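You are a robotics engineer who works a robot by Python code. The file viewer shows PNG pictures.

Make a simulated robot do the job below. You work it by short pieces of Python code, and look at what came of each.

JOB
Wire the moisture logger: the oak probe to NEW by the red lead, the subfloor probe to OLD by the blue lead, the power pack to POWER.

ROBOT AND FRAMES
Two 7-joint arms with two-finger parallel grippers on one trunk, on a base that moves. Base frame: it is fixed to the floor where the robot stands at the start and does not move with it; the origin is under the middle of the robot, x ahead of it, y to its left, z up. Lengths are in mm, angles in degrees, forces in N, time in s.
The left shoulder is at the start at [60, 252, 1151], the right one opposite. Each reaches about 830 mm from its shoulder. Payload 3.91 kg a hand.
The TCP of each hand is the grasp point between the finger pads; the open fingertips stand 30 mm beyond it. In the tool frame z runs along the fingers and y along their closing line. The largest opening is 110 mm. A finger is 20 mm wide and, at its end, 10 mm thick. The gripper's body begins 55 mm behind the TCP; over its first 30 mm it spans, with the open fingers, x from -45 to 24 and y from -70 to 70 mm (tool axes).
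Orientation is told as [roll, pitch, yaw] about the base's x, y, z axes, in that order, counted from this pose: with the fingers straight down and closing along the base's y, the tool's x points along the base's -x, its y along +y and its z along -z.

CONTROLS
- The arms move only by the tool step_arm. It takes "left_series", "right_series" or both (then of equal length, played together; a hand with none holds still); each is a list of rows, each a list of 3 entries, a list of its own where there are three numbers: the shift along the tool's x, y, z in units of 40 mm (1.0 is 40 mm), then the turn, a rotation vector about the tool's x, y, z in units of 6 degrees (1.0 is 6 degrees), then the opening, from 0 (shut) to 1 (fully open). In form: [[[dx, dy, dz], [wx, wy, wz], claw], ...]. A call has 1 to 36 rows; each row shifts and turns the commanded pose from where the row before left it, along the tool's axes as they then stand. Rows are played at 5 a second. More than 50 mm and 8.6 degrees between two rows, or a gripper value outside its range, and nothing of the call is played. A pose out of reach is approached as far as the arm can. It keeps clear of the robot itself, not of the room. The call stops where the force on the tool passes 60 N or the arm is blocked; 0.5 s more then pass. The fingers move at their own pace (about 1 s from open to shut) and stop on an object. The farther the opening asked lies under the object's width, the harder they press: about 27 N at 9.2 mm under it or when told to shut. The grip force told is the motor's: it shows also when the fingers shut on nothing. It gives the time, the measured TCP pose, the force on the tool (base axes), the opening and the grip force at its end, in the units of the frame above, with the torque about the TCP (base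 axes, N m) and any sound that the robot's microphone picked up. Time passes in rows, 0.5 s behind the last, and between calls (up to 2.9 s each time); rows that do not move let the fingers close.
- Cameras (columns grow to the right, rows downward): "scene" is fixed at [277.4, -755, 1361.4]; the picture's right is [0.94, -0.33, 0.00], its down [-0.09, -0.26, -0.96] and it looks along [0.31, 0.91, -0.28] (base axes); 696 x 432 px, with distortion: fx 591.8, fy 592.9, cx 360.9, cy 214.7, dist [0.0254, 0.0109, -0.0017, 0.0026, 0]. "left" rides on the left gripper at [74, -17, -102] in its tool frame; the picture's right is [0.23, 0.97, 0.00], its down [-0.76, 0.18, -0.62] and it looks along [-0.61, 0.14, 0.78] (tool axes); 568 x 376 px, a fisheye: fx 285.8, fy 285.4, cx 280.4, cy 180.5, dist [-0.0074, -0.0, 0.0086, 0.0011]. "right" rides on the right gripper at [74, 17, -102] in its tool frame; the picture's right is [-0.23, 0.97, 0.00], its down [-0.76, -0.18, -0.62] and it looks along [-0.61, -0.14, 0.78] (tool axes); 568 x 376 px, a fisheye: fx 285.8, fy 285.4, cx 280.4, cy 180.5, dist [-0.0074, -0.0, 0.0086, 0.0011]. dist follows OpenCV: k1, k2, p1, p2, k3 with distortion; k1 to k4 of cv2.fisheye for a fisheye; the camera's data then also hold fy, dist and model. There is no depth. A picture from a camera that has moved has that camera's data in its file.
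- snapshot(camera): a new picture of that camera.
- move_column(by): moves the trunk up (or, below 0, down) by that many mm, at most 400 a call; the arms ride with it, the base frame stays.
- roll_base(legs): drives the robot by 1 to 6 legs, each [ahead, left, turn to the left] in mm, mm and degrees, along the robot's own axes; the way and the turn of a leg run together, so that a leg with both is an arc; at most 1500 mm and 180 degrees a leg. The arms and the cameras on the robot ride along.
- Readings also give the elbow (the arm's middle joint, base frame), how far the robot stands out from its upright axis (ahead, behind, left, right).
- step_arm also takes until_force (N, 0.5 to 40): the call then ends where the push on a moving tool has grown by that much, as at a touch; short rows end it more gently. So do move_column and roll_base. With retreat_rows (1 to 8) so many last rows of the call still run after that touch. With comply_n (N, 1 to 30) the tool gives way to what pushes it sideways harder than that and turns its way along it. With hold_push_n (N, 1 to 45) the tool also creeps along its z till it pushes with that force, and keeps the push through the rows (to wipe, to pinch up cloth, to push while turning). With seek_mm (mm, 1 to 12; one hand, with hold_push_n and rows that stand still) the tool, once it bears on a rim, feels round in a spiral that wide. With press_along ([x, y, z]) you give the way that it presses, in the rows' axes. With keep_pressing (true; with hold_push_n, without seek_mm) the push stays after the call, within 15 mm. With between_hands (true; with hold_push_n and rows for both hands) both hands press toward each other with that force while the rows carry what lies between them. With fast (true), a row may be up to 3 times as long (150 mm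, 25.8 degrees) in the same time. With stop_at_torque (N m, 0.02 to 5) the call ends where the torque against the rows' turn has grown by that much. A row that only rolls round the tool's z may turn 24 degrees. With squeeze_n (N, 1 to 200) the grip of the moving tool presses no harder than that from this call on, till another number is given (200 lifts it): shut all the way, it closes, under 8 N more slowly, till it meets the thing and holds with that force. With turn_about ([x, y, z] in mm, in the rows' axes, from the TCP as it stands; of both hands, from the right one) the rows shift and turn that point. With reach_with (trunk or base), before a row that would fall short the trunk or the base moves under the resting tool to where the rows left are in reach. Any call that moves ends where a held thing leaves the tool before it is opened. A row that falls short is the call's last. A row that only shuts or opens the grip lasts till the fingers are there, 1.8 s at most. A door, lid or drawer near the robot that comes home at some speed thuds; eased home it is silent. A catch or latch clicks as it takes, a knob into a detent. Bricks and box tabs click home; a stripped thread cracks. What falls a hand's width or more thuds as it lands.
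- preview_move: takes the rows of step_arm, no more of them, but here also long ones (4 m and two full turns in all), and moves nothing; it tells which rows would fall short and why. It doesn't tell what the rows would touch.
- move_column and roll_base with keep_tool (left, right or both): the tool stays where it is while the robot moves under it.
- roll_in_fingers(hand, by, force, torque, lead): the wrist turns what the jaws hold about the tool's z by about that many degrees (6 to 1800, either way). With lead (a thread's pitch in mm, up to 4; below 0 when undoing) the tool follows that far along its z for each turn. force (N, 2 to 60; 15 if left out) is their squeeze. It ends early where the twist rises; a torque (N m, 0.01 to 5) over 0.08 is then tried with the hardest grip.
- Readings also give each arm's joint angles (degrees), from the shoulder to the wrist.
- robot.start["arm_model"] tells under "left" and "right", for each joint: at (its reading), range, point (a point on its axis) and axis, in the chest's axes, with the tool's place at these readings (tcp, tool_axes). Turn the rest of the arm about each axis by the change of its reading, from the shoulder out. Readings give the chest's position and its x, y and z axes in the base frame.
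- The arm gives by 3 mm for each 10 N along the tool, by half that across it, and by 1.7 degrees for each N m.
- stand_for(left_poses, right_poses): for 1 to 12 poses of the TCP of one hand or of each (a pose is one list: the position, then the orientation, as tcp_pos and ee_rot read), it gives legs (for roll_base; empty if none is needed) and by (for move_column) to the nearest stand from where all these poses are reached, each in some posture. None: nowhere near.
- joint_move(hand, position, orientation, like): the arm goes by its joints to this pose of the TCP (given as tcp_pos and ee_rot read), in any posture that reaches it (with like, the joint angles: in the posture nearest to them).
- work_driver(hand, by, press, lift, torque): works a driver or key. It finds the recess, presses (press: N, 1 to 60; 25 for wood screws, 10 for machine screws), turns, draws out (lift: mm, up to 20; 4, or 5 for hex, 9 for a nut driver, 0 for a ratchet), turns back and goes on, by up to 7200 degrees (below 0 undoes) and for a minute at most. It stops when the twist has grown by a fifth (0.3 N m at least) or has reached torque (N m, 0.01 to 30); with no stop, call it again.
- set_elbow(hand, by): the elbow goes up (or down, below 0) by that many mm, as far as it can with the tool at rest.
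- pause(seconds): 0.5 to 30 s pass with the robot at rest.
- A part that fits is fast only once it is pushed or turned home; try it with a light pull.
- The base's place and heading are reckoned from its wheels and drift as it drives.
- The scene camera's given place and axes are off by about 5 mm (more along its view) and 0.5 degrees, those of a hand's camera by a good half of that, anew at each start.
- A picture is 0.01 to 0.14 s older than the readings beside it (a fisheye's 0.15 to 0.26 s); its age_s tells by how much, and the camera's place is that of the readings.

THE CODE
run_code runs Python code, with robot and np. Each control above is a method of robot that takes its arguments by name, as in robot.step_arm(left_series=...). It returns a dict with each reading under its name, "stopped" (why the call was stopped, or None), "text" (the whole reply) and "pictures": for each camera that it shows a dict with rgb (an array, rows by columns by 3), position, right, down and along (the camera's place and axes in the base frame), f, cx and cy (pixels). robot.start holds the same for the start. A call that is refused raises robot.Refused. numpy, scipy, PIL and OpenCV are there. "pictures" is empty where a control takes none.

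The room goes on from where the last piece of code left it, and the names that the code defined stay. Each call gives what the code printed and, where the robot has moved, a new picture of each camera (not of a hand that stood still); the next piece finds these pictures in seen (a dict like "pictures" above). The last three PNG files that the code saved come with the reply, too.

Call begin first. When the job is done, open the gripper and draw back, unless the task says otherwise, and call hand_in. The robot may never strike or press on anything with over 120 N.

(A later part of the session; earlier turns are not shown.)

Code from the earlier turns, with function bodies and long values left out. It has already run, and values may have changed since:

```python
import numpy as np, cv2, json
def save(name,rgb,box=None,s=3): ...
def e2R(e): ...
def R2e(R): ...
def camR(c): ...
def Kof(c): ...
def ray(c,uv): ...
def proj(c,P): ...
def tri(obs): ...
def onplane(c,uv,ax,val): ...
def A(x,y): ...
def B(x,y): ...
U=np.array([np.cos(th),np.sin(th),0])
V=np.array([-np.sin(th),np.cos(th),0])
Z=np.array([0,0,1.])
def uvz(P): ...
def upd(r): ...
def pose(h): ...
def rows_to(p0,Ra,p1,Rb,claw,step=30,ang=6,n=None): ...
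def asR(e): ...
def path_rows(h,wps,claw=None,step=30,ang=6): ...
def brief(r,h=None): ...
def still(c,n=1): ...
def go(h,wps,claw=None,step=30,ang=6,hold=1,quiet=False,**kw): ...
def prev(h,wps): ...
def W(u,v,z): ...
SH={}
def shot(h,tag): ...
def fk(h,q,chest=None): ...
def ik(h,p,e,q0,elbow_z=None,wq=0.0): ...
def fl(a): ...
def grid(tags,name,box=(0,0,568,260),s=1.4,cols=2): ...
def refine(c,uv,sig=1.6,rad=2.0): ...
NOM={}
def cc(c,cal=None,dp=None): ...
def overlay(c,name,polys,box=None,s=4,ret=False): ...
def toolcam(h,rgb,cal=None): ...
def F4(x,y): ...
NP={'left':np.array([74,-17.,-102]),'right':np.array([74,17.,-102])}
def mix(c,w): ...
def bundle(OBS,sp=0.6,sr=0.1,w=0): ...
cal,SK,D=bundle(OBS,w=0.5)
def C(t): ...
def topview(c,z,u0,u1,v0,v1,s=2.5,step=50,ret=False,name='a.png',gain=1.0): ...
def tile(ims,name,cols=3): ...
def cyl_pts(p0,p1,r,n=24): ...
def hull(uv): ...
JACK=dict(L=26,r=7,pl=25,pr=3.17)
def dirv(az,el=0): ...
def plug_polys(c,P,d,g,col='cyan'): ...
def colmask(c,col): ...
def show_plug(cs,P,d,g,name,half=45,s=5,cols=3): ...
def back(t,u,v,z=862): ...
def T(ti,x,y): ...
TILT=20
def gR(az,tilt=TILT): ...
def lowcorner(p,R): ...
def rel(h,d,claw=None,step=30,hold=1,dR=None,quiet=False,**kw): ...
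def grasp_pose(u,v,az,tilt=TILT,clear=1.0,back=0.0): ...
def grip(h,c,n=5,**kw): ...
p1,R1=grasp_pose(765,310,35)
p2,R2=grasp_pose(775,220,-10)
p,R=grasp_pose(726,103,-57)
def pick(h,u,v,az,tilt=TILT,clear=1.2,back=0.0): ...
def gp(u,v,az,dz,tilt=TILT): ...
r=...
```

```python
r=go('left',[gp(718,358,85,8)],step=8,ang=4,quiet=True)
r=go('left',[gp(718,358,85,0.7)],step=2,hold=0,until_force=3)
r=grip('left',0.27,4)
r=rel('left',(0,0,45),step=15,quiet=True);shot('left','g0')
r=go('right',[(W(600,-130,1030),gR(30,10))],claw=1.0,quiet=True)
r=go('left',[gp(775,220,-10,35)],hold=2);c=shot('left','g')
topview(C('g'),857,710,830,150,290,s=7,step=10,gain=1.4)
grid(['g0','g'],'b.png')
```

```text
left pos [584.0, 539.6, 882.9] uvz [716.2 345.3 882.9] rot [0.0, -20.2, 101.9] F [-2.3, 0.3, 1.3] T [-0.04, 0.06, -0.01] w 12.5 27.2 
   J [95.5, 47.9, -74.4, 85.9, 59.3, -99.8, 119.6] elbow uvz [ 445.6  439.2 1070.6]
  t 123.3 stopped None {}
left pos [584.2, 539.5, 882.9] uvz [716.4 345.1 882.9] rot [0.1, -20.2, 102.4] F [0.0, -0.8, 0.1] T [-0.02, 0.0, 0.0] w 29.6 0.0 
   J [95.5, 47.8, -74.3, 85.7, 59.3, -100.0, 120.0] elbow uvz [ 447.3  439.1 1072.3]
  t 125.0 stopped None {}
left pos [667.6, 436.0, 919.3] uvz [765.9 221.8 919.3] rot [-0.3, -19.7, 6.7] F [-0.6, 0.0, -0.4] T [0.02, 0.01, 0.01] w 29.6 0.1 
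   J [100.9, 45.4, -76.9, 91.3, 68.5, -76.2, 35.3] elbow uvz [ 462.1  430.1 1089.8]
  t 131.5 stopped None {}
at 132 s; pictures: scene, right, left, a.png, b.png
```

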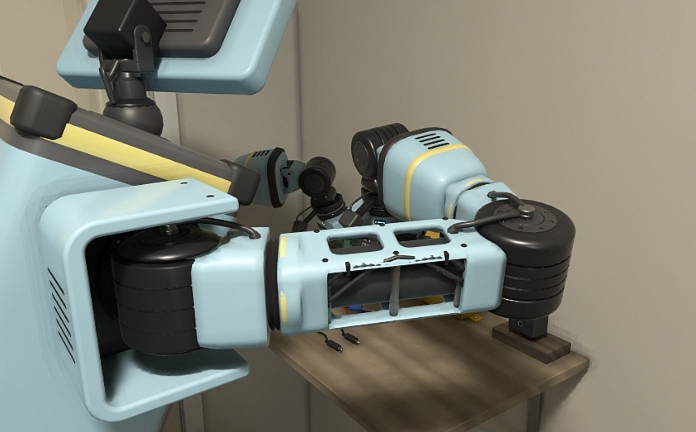

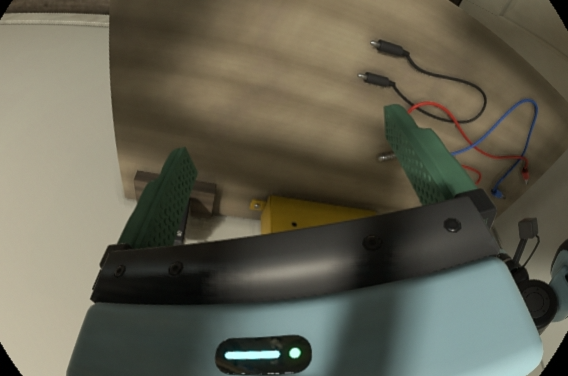

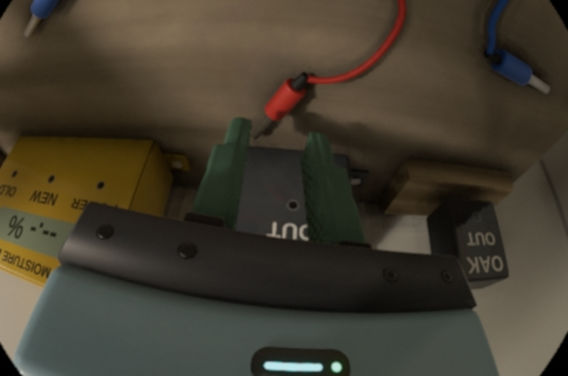

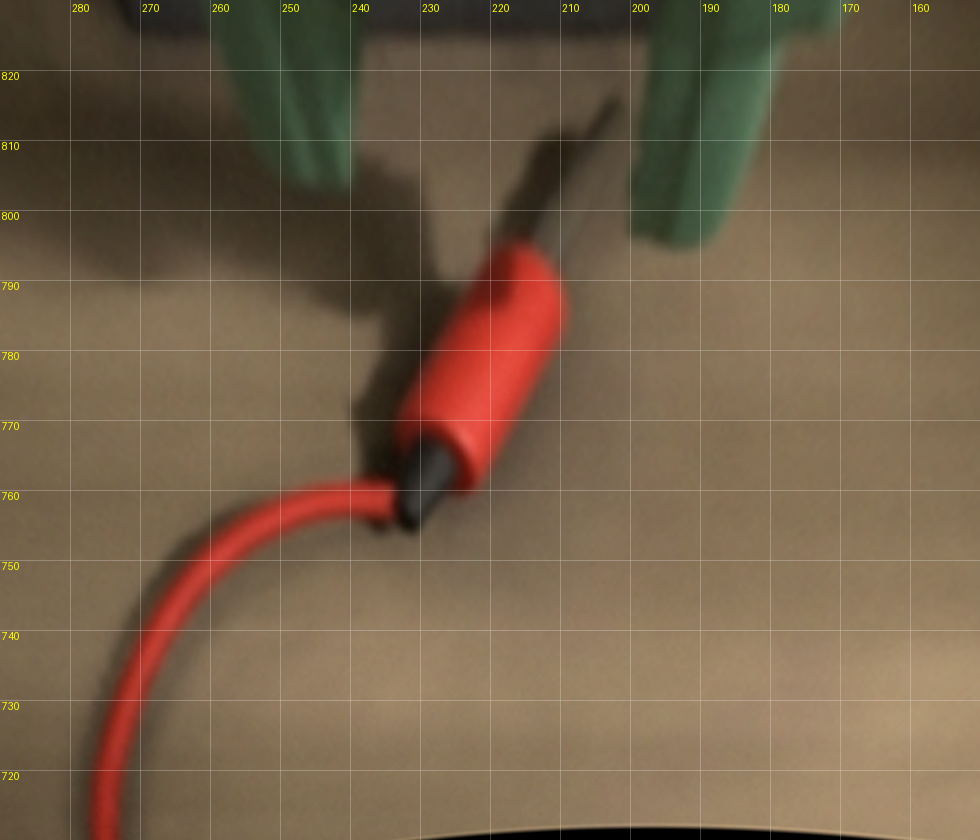

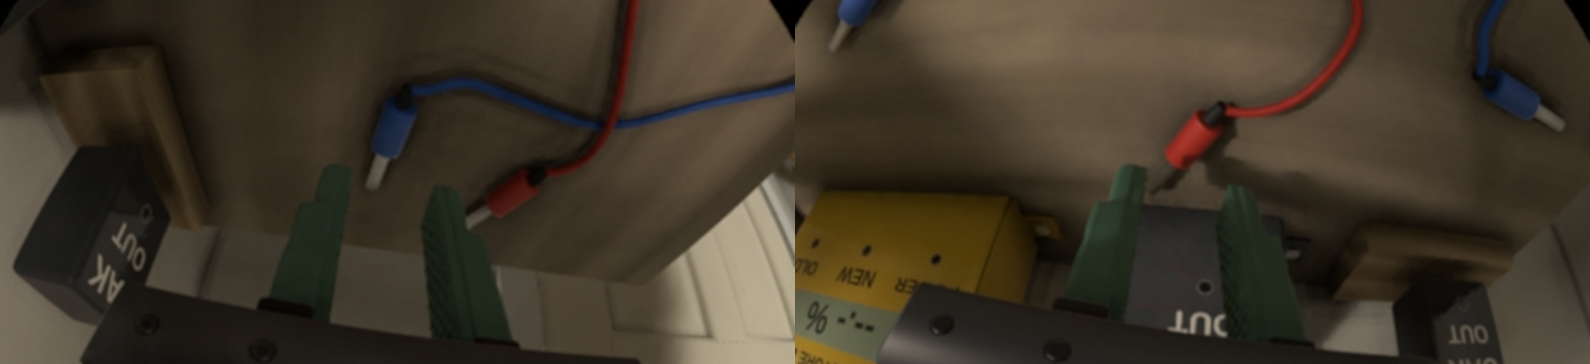

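```python
r=go('right',[(W(640,-340,1030),gR(45,20))],quiet=True)
r=go('left',[gp(777,221.3,-28,35)],quiet=True)
r=pick('left',777,221.3,-28)
if r['left_width']>10:
    r=go('left',[gp(765,221,-28,30),gp(755,120,-30,75),gp(745,20,-45,75)],step=14,ang=4);shot('left','g1')
    r=go('left',[gp(735,-90,-55,45)],step=14,ang=4);shot('left','g2')
    shot('right','w')
    grid(['g1','g2'],'b.png')
    topview(C('g2'),853,500,880,-200,350,name='a.png',gain=1.3)
```

```text
left pos [669.1, 440.4, 881.9] uvz [768.6 225.5 881.9] rot [0.1, -19.9, -11.2] F [0.0, -0.1, -0.5] T [0.02, 0.02, 0.0] w 29.6 0.0 
   J [97.5, 45.8, -77.8, 86.7, 73.2, -69.0, 12.4] elbow uvz [ 457.4  429.9 1075.6]
  t 136.8 stopped None {}
low corner 850.2876036517674
left pos [669.0, 440.4, 881.8] uvz [768.5 225.6 881.8] rot [0.1, -19.9, -11.1] F [-0.1, 0.3, 0.5] T [0.02, 0.01, 0.0] w 12.3 27.4 
   J [97.5, 45.8, -77.8, 86.7, 73.2, -69.0, 12.5] elbow uvz [ 457.4  429.9 1075.6]
  t 138.4 stopped None {}
left pos [698.8, 241.9, 958.4] uvz [739.   27.  958.4] rot [-0.1, -19.9, -27.7] F [-0.1, 0.3, -0.9] T [0.01, 0.02, 0.02] w 12.3 27.0 
   J [105.8, 25.7, -78.0, 89.4, 75.1, -78.4, 17.4] elbow uvz [ 522.2  332.  1099.6]
  t 142.6 stopped None {}
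left pos [720.2, 136.1, 926.7] uvz [728.5 -80.4 926.7] rot [-0.1, -20.4, -38.1] F [-0.2, 0.3, 0.5] T [-0.01, 0.02, 0.03] w 12.3 26.9 
   J [103.9, 10.6, -80.7, 78.5, 73.2, -74.6, 11.7] elbow uvz [ 541.8  244.9 1088.1]
  t 144.7 stopped None {}
at 145 s; pictures: scene, right, left, b.png, a.png
```

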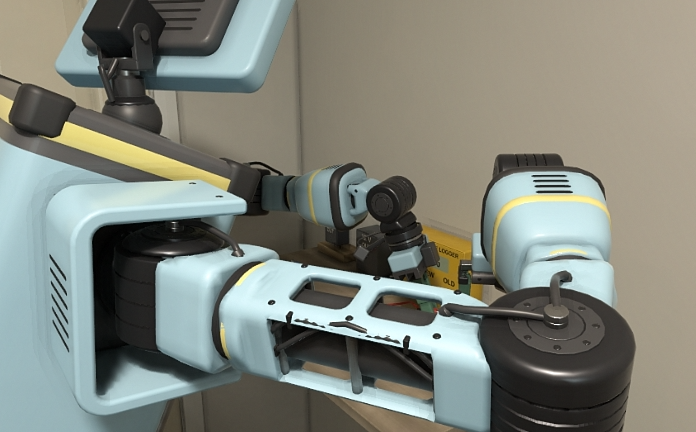

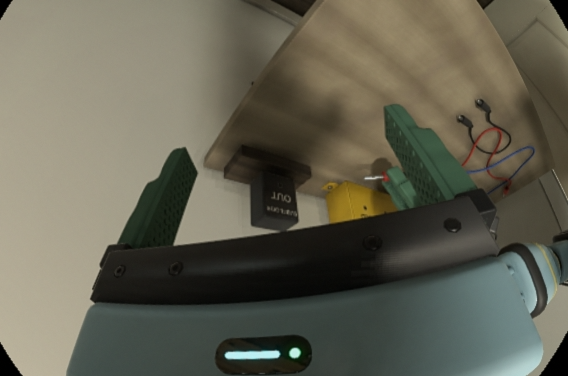

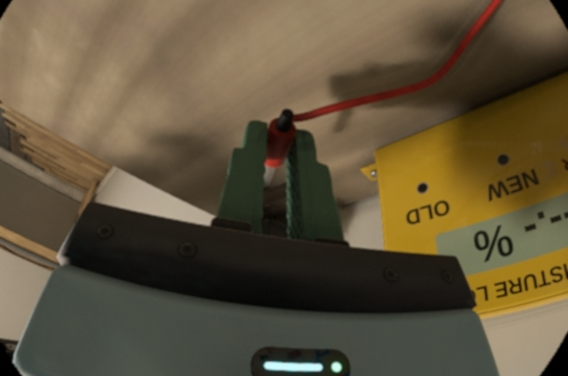

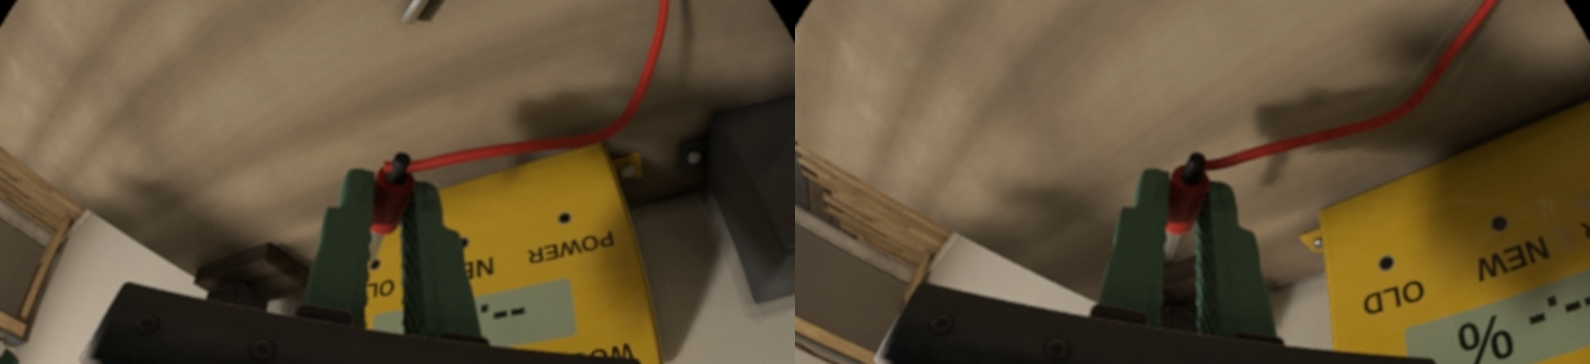

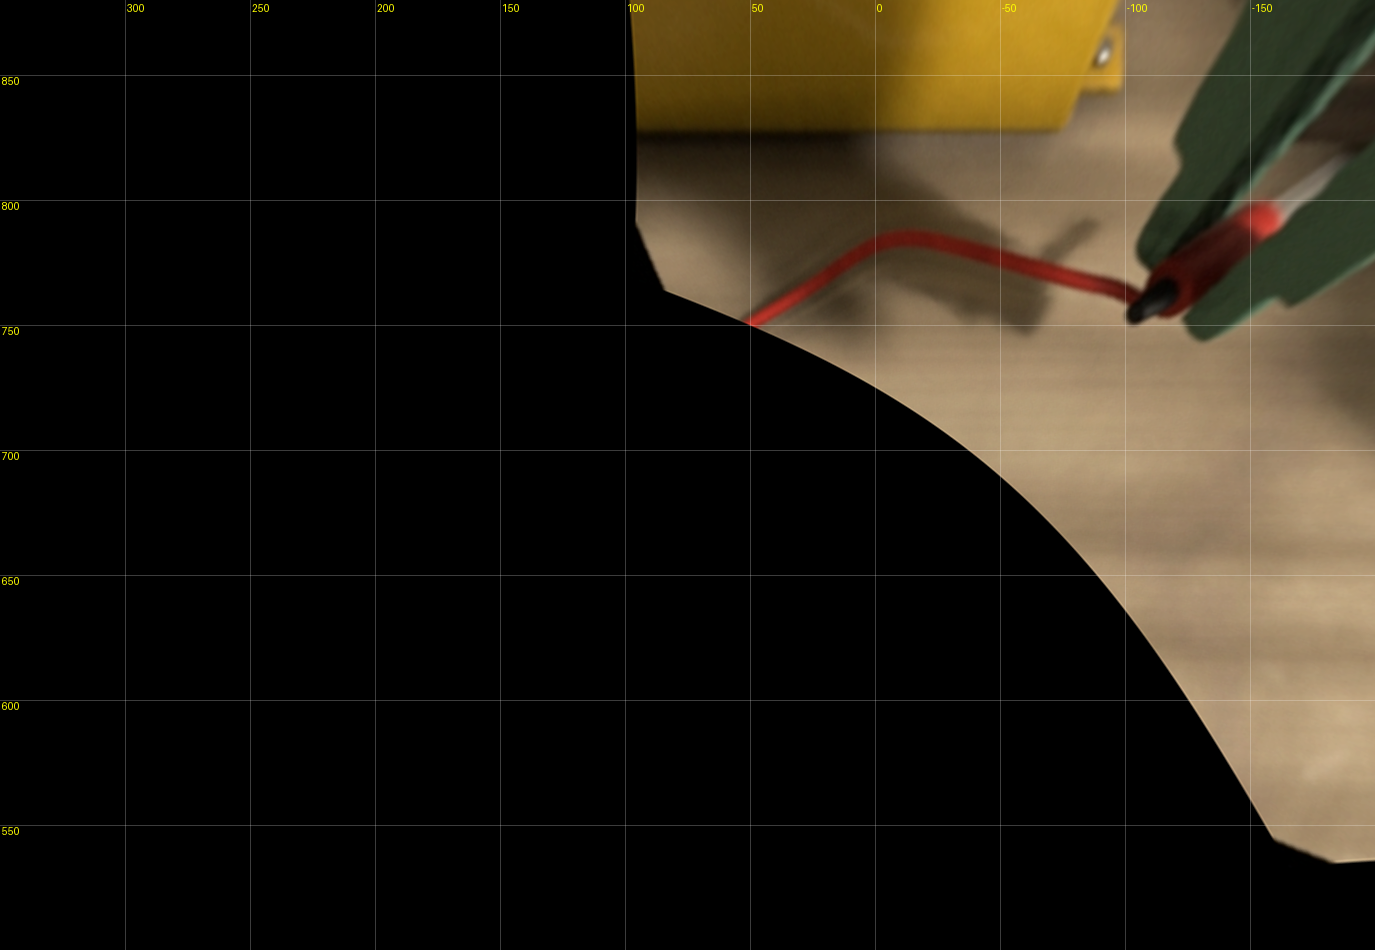

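```python
r=go('right',[(W(570,-230,1020),gR(70,30))]);shot('right','w')
r=go('right',[(W(560,-140,1010),gR(65,35))]);shot('right','w2')
topview(C('w2'),853,480,880,-150,470,s=2.2,name='a.png',gain=1.3)
save('b.png',SH['w2']['rgb'],(150,0,480,240),4)
```

```text
right pos [611.7, -55.4, 1021.2] uvz [ 568.8 -231.8 1021.2] rot [-0.1, -30.2, 87.2] F [0.1, 0.9, -0.5] T [0.01, 0.0, 0.02] w 109.9 0.1 
   J [104.0, 64.8, -69.5, 130.3, 95.4, -70.7, -5.4] elbow uvz [ 382.8 -584.  1127.2]
  t 146.3 stopped None {}
right pos [575.7, 31.0, 1008.0] uvz [ 559.6 -138.7 1008. ] rot [0.1, -35.2, 81.7] F [0.1, -0.1, 0.8] T [0.0, 0.01, 0.01] w 109.9 0.0 
   J [104.1, 51.0, -73.5, 134.4, 79.1, -66.9, 18.9] elbow uvz [ 440.7 -533.7 1107.9]
  t 147.6 stopped None {}
at 148 s; pictures: scene, right, a.png, b.png
```

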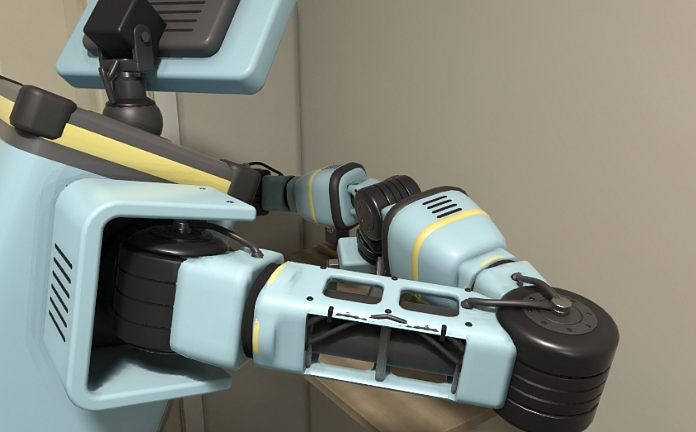

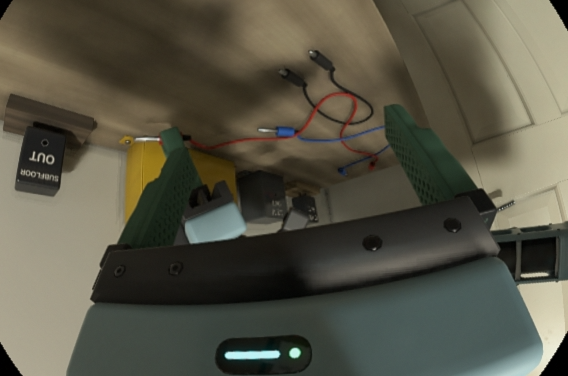

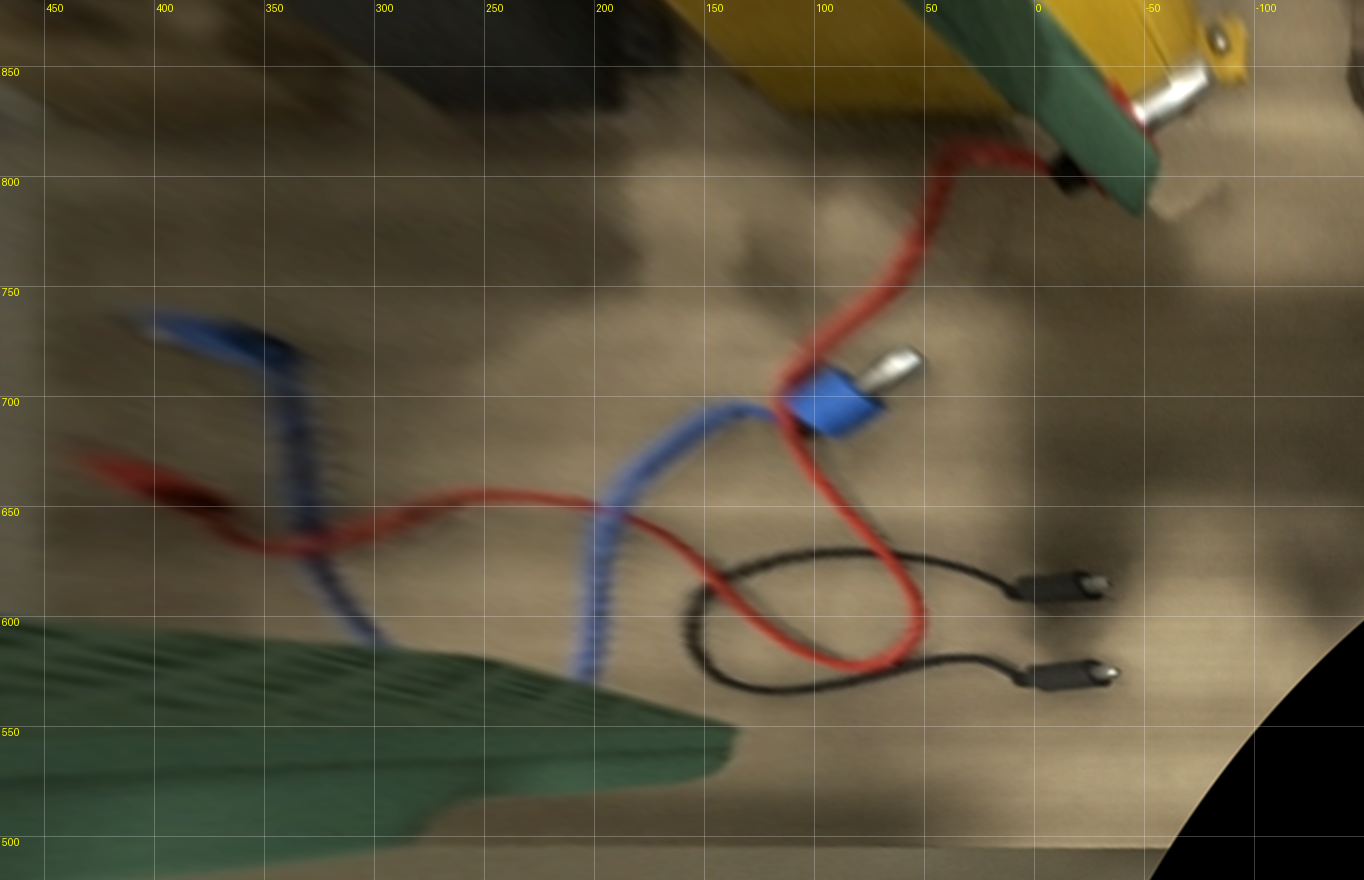

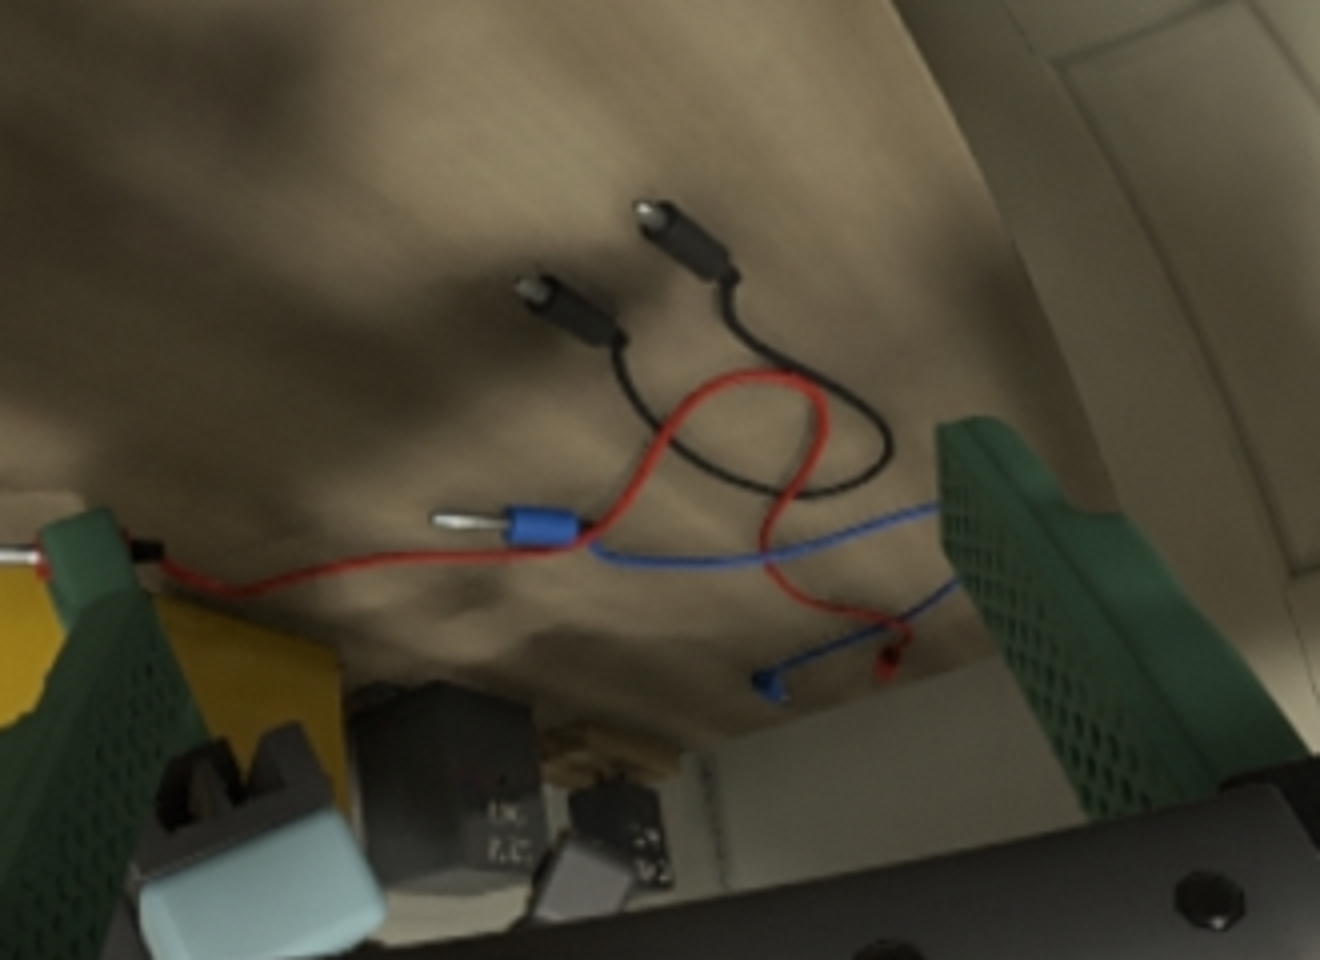

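```python
r=go('right',[(W(560,-300,1030),gR(70,30)),(W(580,-420,1030),gR(70,30))],quiet=True)
r=go('left',[gp(715,-50,-55,130),gp(680,-60,-60,200),gp(650,-130,-65,170)],step=14,ang=4);shot('right','w');shot('left','g1')
r=go('left',[gp(660,-200,-65,45)],step=14,ang=4);shot('right','w2')
ims=[overlay(SH[t],None,[],(180,20,480,240),2.6,ret=True) for t in ('w','w2')];tile(ims,'a.png',2)
```

```text
left pos [653.8, 71.7, 1052.0] uvz [ 646.2 -122.6 1052. ] rot [-0.3, -20.0, -48.0] F [-0.2, 0.0, -0.1] T [-0.01, -0.02, 0.01] w 12.3 27.1 
   J [115.1, 7.7, -74.8, 90.0, 83.9, -85.8, 16.4] elbow uvz [ 547.1  225.3 1154.5]
  t 154.6 stopped None {}
left pos [682.3, 11.9, 928.8] uvz [ 656.  -188.1  928.8] rot [-0.2, -20.0, -48.1] F [0.3, 0.4, -0.4] T [0.0, 0.01, -0.01] w 12.3 26.7 
   J [104.8, -2.8, -83.5, 77.1, 73.4, -74.8, 13.9] elbow uvz [ 541.2  164.7 1090.8]
  t 157.2 stopped None {}
at 157 s; pictures: scene, right, left, a.png
```

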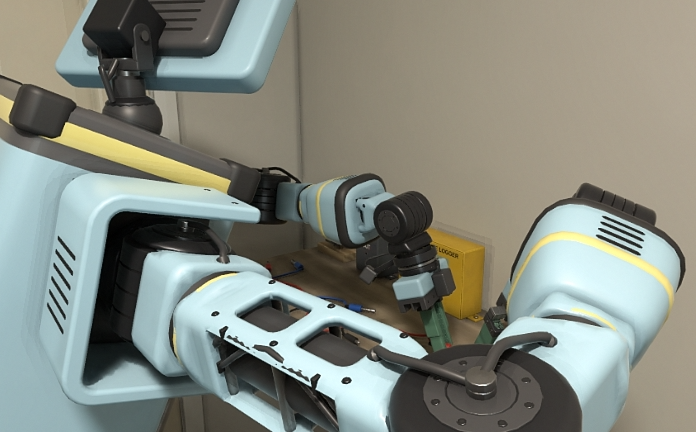

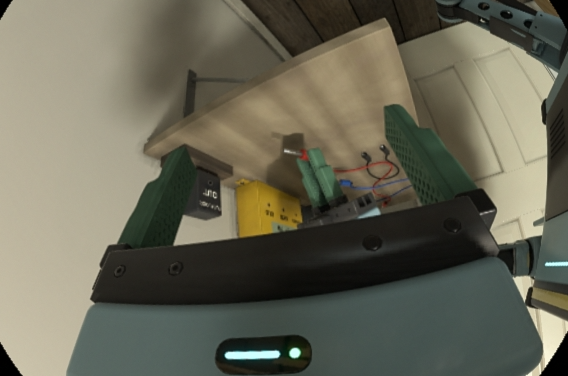

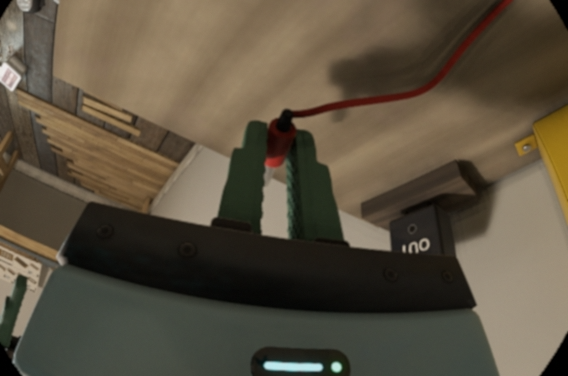

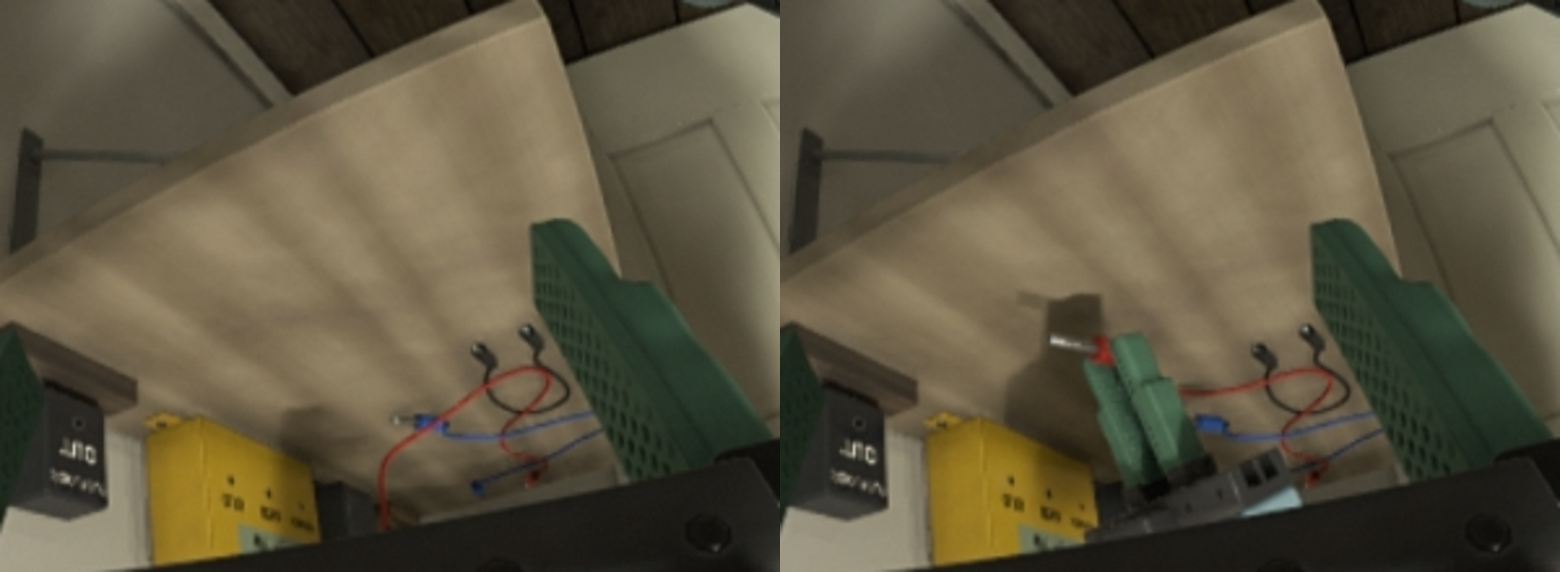

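```python
r=go('left',[gp(700,-190,-10,35),gp(745,-130,45,35),gp(755,-40,55,35),gp(760,15,45,40)],step=14,ang=4,quiet=True)
r=go('right',[(W(620,-230,1000),gR(60,30))],quiet=True);shot('right','w')
r=go('left',[gp(770,23,0,42.5)],step=10,ang=4,hold=2);shot('left','g');shot('right','w2')
ims=[overlay(SH[t],None,[],(150,20,450,240),2.6,ret=True) for t in ('w','w2')];tile(ims,'a.png',2)
topview(C('w2'),853,480,880,-150,470,s=2.2,name='b.png',gain=1.3)
```

```text
left pos [718.5, 244.4, 924.8] uvz [758.6  23.7 924.8] rot [0.3, -20.1, 17.1] F [0.5, 0.1, -0.2] T [-0.01, -0.01, 0.01] w 12.3 27.0 
   J [105.6, 18.3, -83.3, 83.7, 61.8, -84.2, 65.4] elbow uvz [ 534.3  287.2 1094.9]
  t 169.3 stopped None {}
at 169 s; pictures: scene, right, left, a.png, b.png
```

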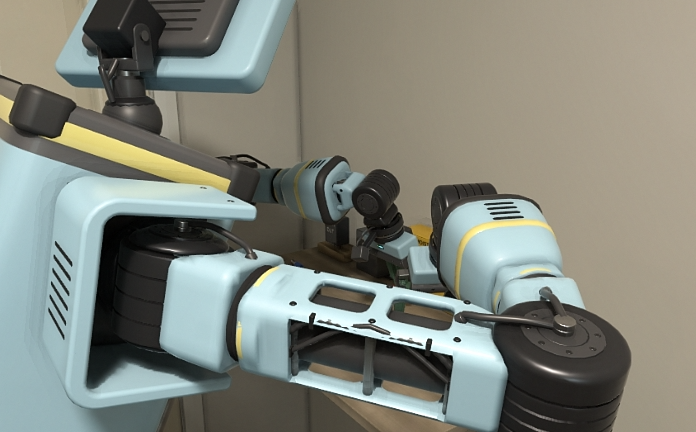

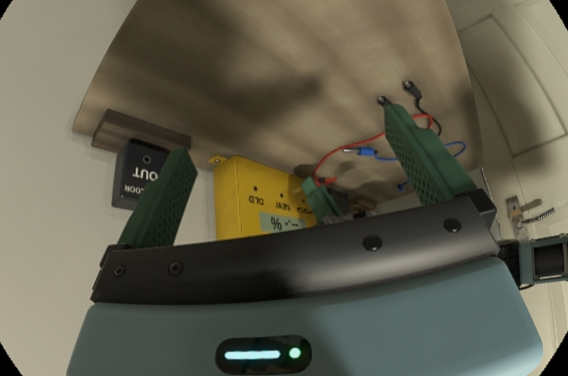

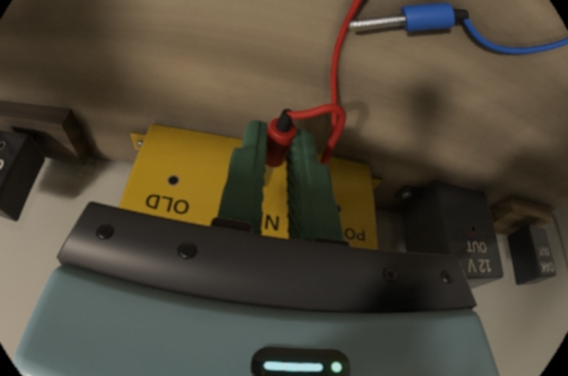

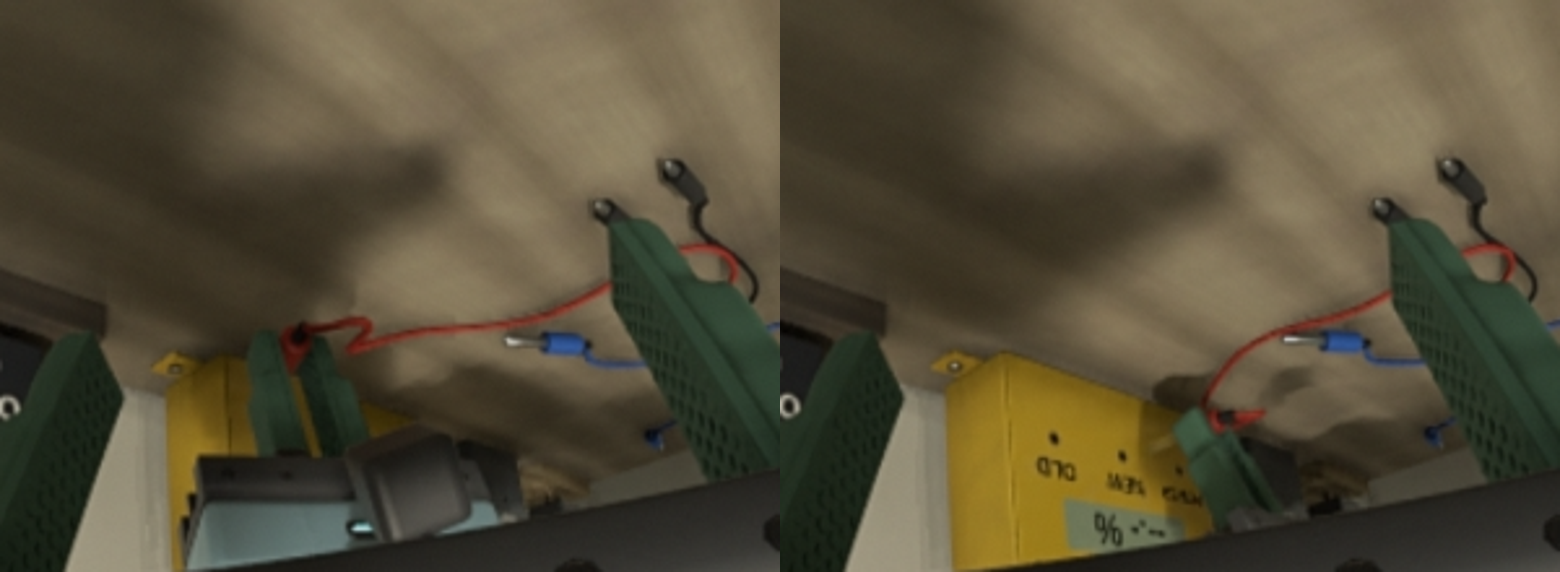

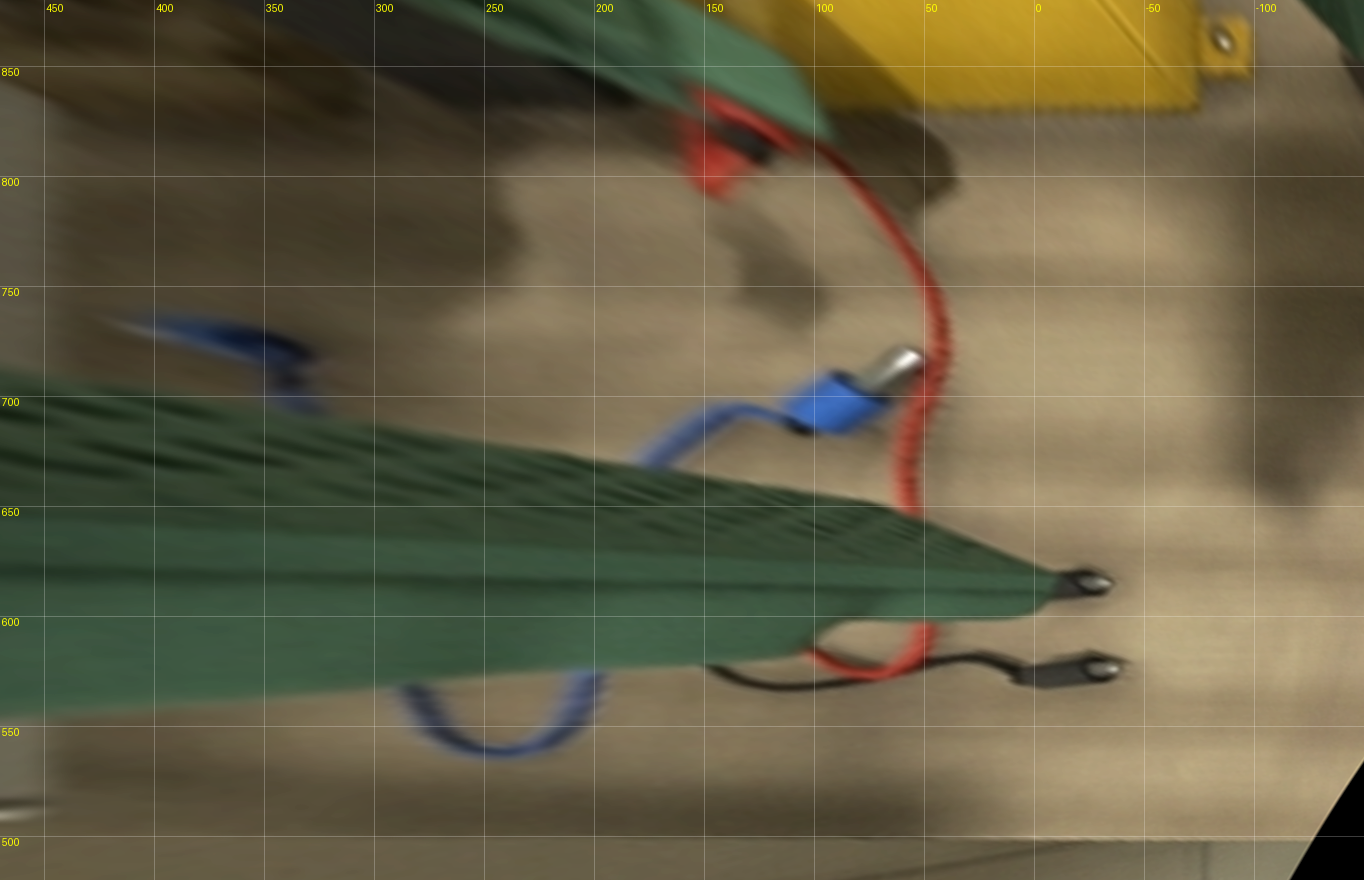

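```python
r=go('right',[(W(700,-180,980),gR(70,30)),(W(745,-115,945),gR(75,30))],step=20,hold=2);brief(r,'left')
def both(tag):
    r=upd(robot.pause(seconds=1.0));shot('left',tag+'L');shot('right',tag+'R');return C(tag+'L'),C(tag+'R')
cl,cr=both('n')
# plug in the tool frame, as grasped (nominal)
def inhand_nom(zc=857.0,clear=0.6):
    p,R=grasp_pose(0,0,0,clear=clear);return R.T@(W(0,0,zc)-p),R.T@U
JACK=dict(L=26,r=6.75,pl=26.5,pr=3.17)
def pair(cl,cr,P,d,g,sock,name='a.png',half=50,s=8):
    ims=[]
    for c in (cl,cr):
        m=np.round(proj(c,P+d*25));t=np.linspace(0,2*np.pi,30);ring=SK[sock]+3.5*(np.outer(np.cos(t),V)+np.outer(np.sin(t),Z))
        cg=dict(c);crop=c['rgb'][int(m[1])-half:int(m[1])+half,int(m[0])-half:int(m[0])+half];cg['rgb']=np.clip(c['rgb']*min(3,230/np.percentile(crop,99.5)),0,255)
        ims.append(overlay(cg,None,plug_polys(c,P,d,g)+[(proj(c,ring),'lime')],(m[0]-half,m[1]-half,m[0]+half,m[1]+half),s,ret=True));print('origin',m-half)
    tile(ims,name,2)
Pt,dt=inhand_nom();p,R=pose('left');pair(cl,cr,p+R@Pt,R@dt,JACK,'NEW')
```

```text
right pos [743.0, 107.0, 945.1] uvz [ 741.8 -114.9  945.1] rot [0.3, -29.6, 92.0] F [1.0, 0.4, -0.6] T [0.02, 0.03, 0.02] w 109.9 0.1 
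   J [102.9, 30.0, -77.0, 85.1, 89.9, -68.0, -23.4] elbow uvz [ 511.6 -434.2 1086.7]
  t 171.7 stopped None {}
left pos [718.7, 244.4, 924.9] uvz [758.8  23.6 924.9] rot [0.3, -20.1, 17.1] F [0.5, 0.0, 0.3] T [-0.01, 0.03, -0.01] w 12.3 26.8 
   J [105.8, 18.3, -83.2, 83.7, 61.8, -84.3, 65.4] elbow uvz [ 536.5  286.7 1092.8]
  t 171.7 stopped None {}
origin [218. 119.]
origin [243. 141.]
at 173 s; pictures: scene, right, a.png
```

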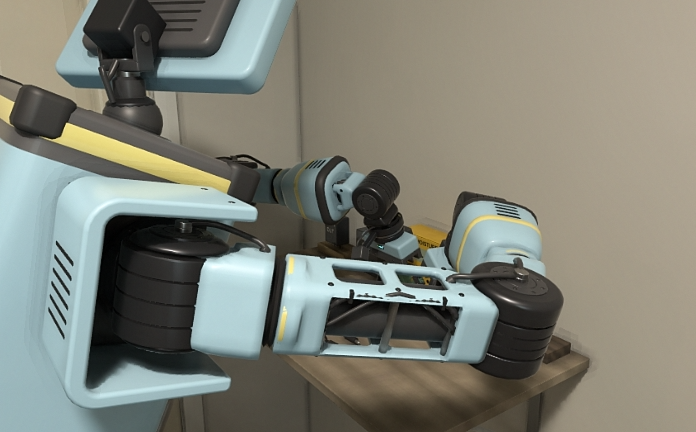

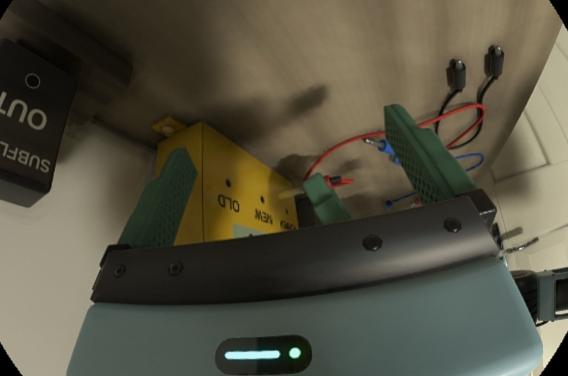

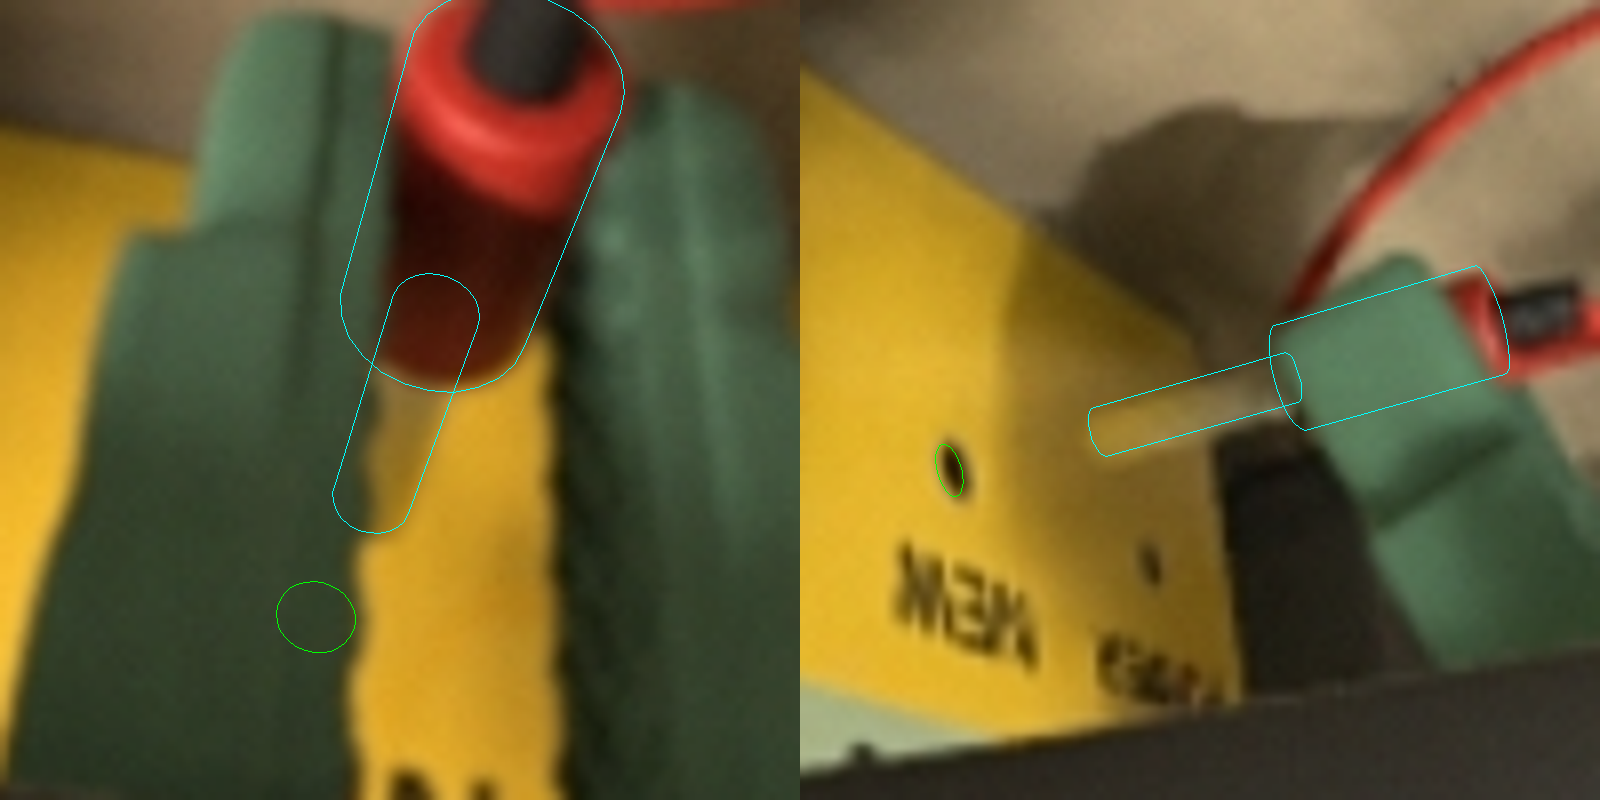

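```python
def sock_res(c,names):
    out={}
    for n in names:
        q=proj(c,SK[n]);o=refine(c,q,rad=3.0);P=onplaneU(c,o,SK[n]@U);out[n]=uvz(P-SK[n])
        with np.printoptions(precision=2): print(' ',n,'px res',o-q,'on panel',out[n])
    return out
def onplaneU(c,uv,u):
    d=ray(c,uv);return c['position']+d*(u-c['position']@U)/(d@U)
def tcp_from(c):
    h=c['hand'];m=mix(c,0.5);R=camR(m)@NOM[h][1].T;return m['position']-R@NP[h],R
def tipoff(tag,Pt,dt,g,sock):
    p,R=tcp_from(SH[tag]);d=R@dt;tip=p+R@Pt+d*(g['L']/2+g['pl'])
    with np.printoptions(precision=2): print('tip-socket',uvz(tip-SK[sock]),'dir deg',np.degrees(uvz(d))[1:])
    return uvz(tip-SK[sock])
sock_res(cl,['OLD']);sock_res(cr,['OLD','NEW']);o=tipoff('nL',Pt,dt,JACK,'NEW')
r=go('left',[(pose('left')[0]+W(-4-o[0],-o[1],-o[2]),gR(0))],step=5,hold=2)
cl,cr=both('n');sock_res(cl,['OLD']);sock_res(cr,['OLD','NEW']);o=tipoff('nL',Pt,dt,JACK,'NEW')
p,R=tcp_from(SH['nL']);pair(cl,cr,p+R@Pt,R@dt,JACK,'NEW',half=40,s=10)
ims=[overlay(c,None,[],(m[0]-40,m[1]-40,m[0]+40,m[1]+40),10,ret=True) for c in (cl,cr) for m in [np.round(proj(c,p+R@Pt+R@dt*25))]];tile(ims,'b.png',2)
```

```text
OLD px res [ 1.95 -0.55] on panel [-0.    1.27 -0.71]
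  OLD px res [1.6  0.85] on panel [0.   2.36 0.06]
  NEW px res [ 0.6  -0.15] on panel [-0.    1.35 -0.51]
tip-socket [-20.52   1.66   0.64] dir deg [0.36 0.13]
left pos [736.1, 248.3, 924.8] uvz [776.5  22.2 924.8] rot [0.0, -19.8, 16.9] F [0.4, -1.1, 0.8] T [-0.01, 0.01, -0.03] w 12.3 27.0 
   J [105.8, 16.6, -82.6, 78.9, 62.4, -82.9, 61.9] elbow uvz [ 536.8  281.2 1095.8]
  t 174.0 stopped None {}
  OLD px res [2.7 0.3] on panel [ 0.    1.85 -0.14]
  OLD px res [1.5  0.55] on panel [-0.    2.23 -0.18]
  NEW px res [ 0.85 -0.05] on panel [-0.    1.88 -0.54]
tip-socket [-4.03 -0.15  0.49] dir deg [-0.1  -0.19]
origin [228. 131.]
origin [237. 155.]
at 175 s; pictures: scene, left, a.png, b.png
```

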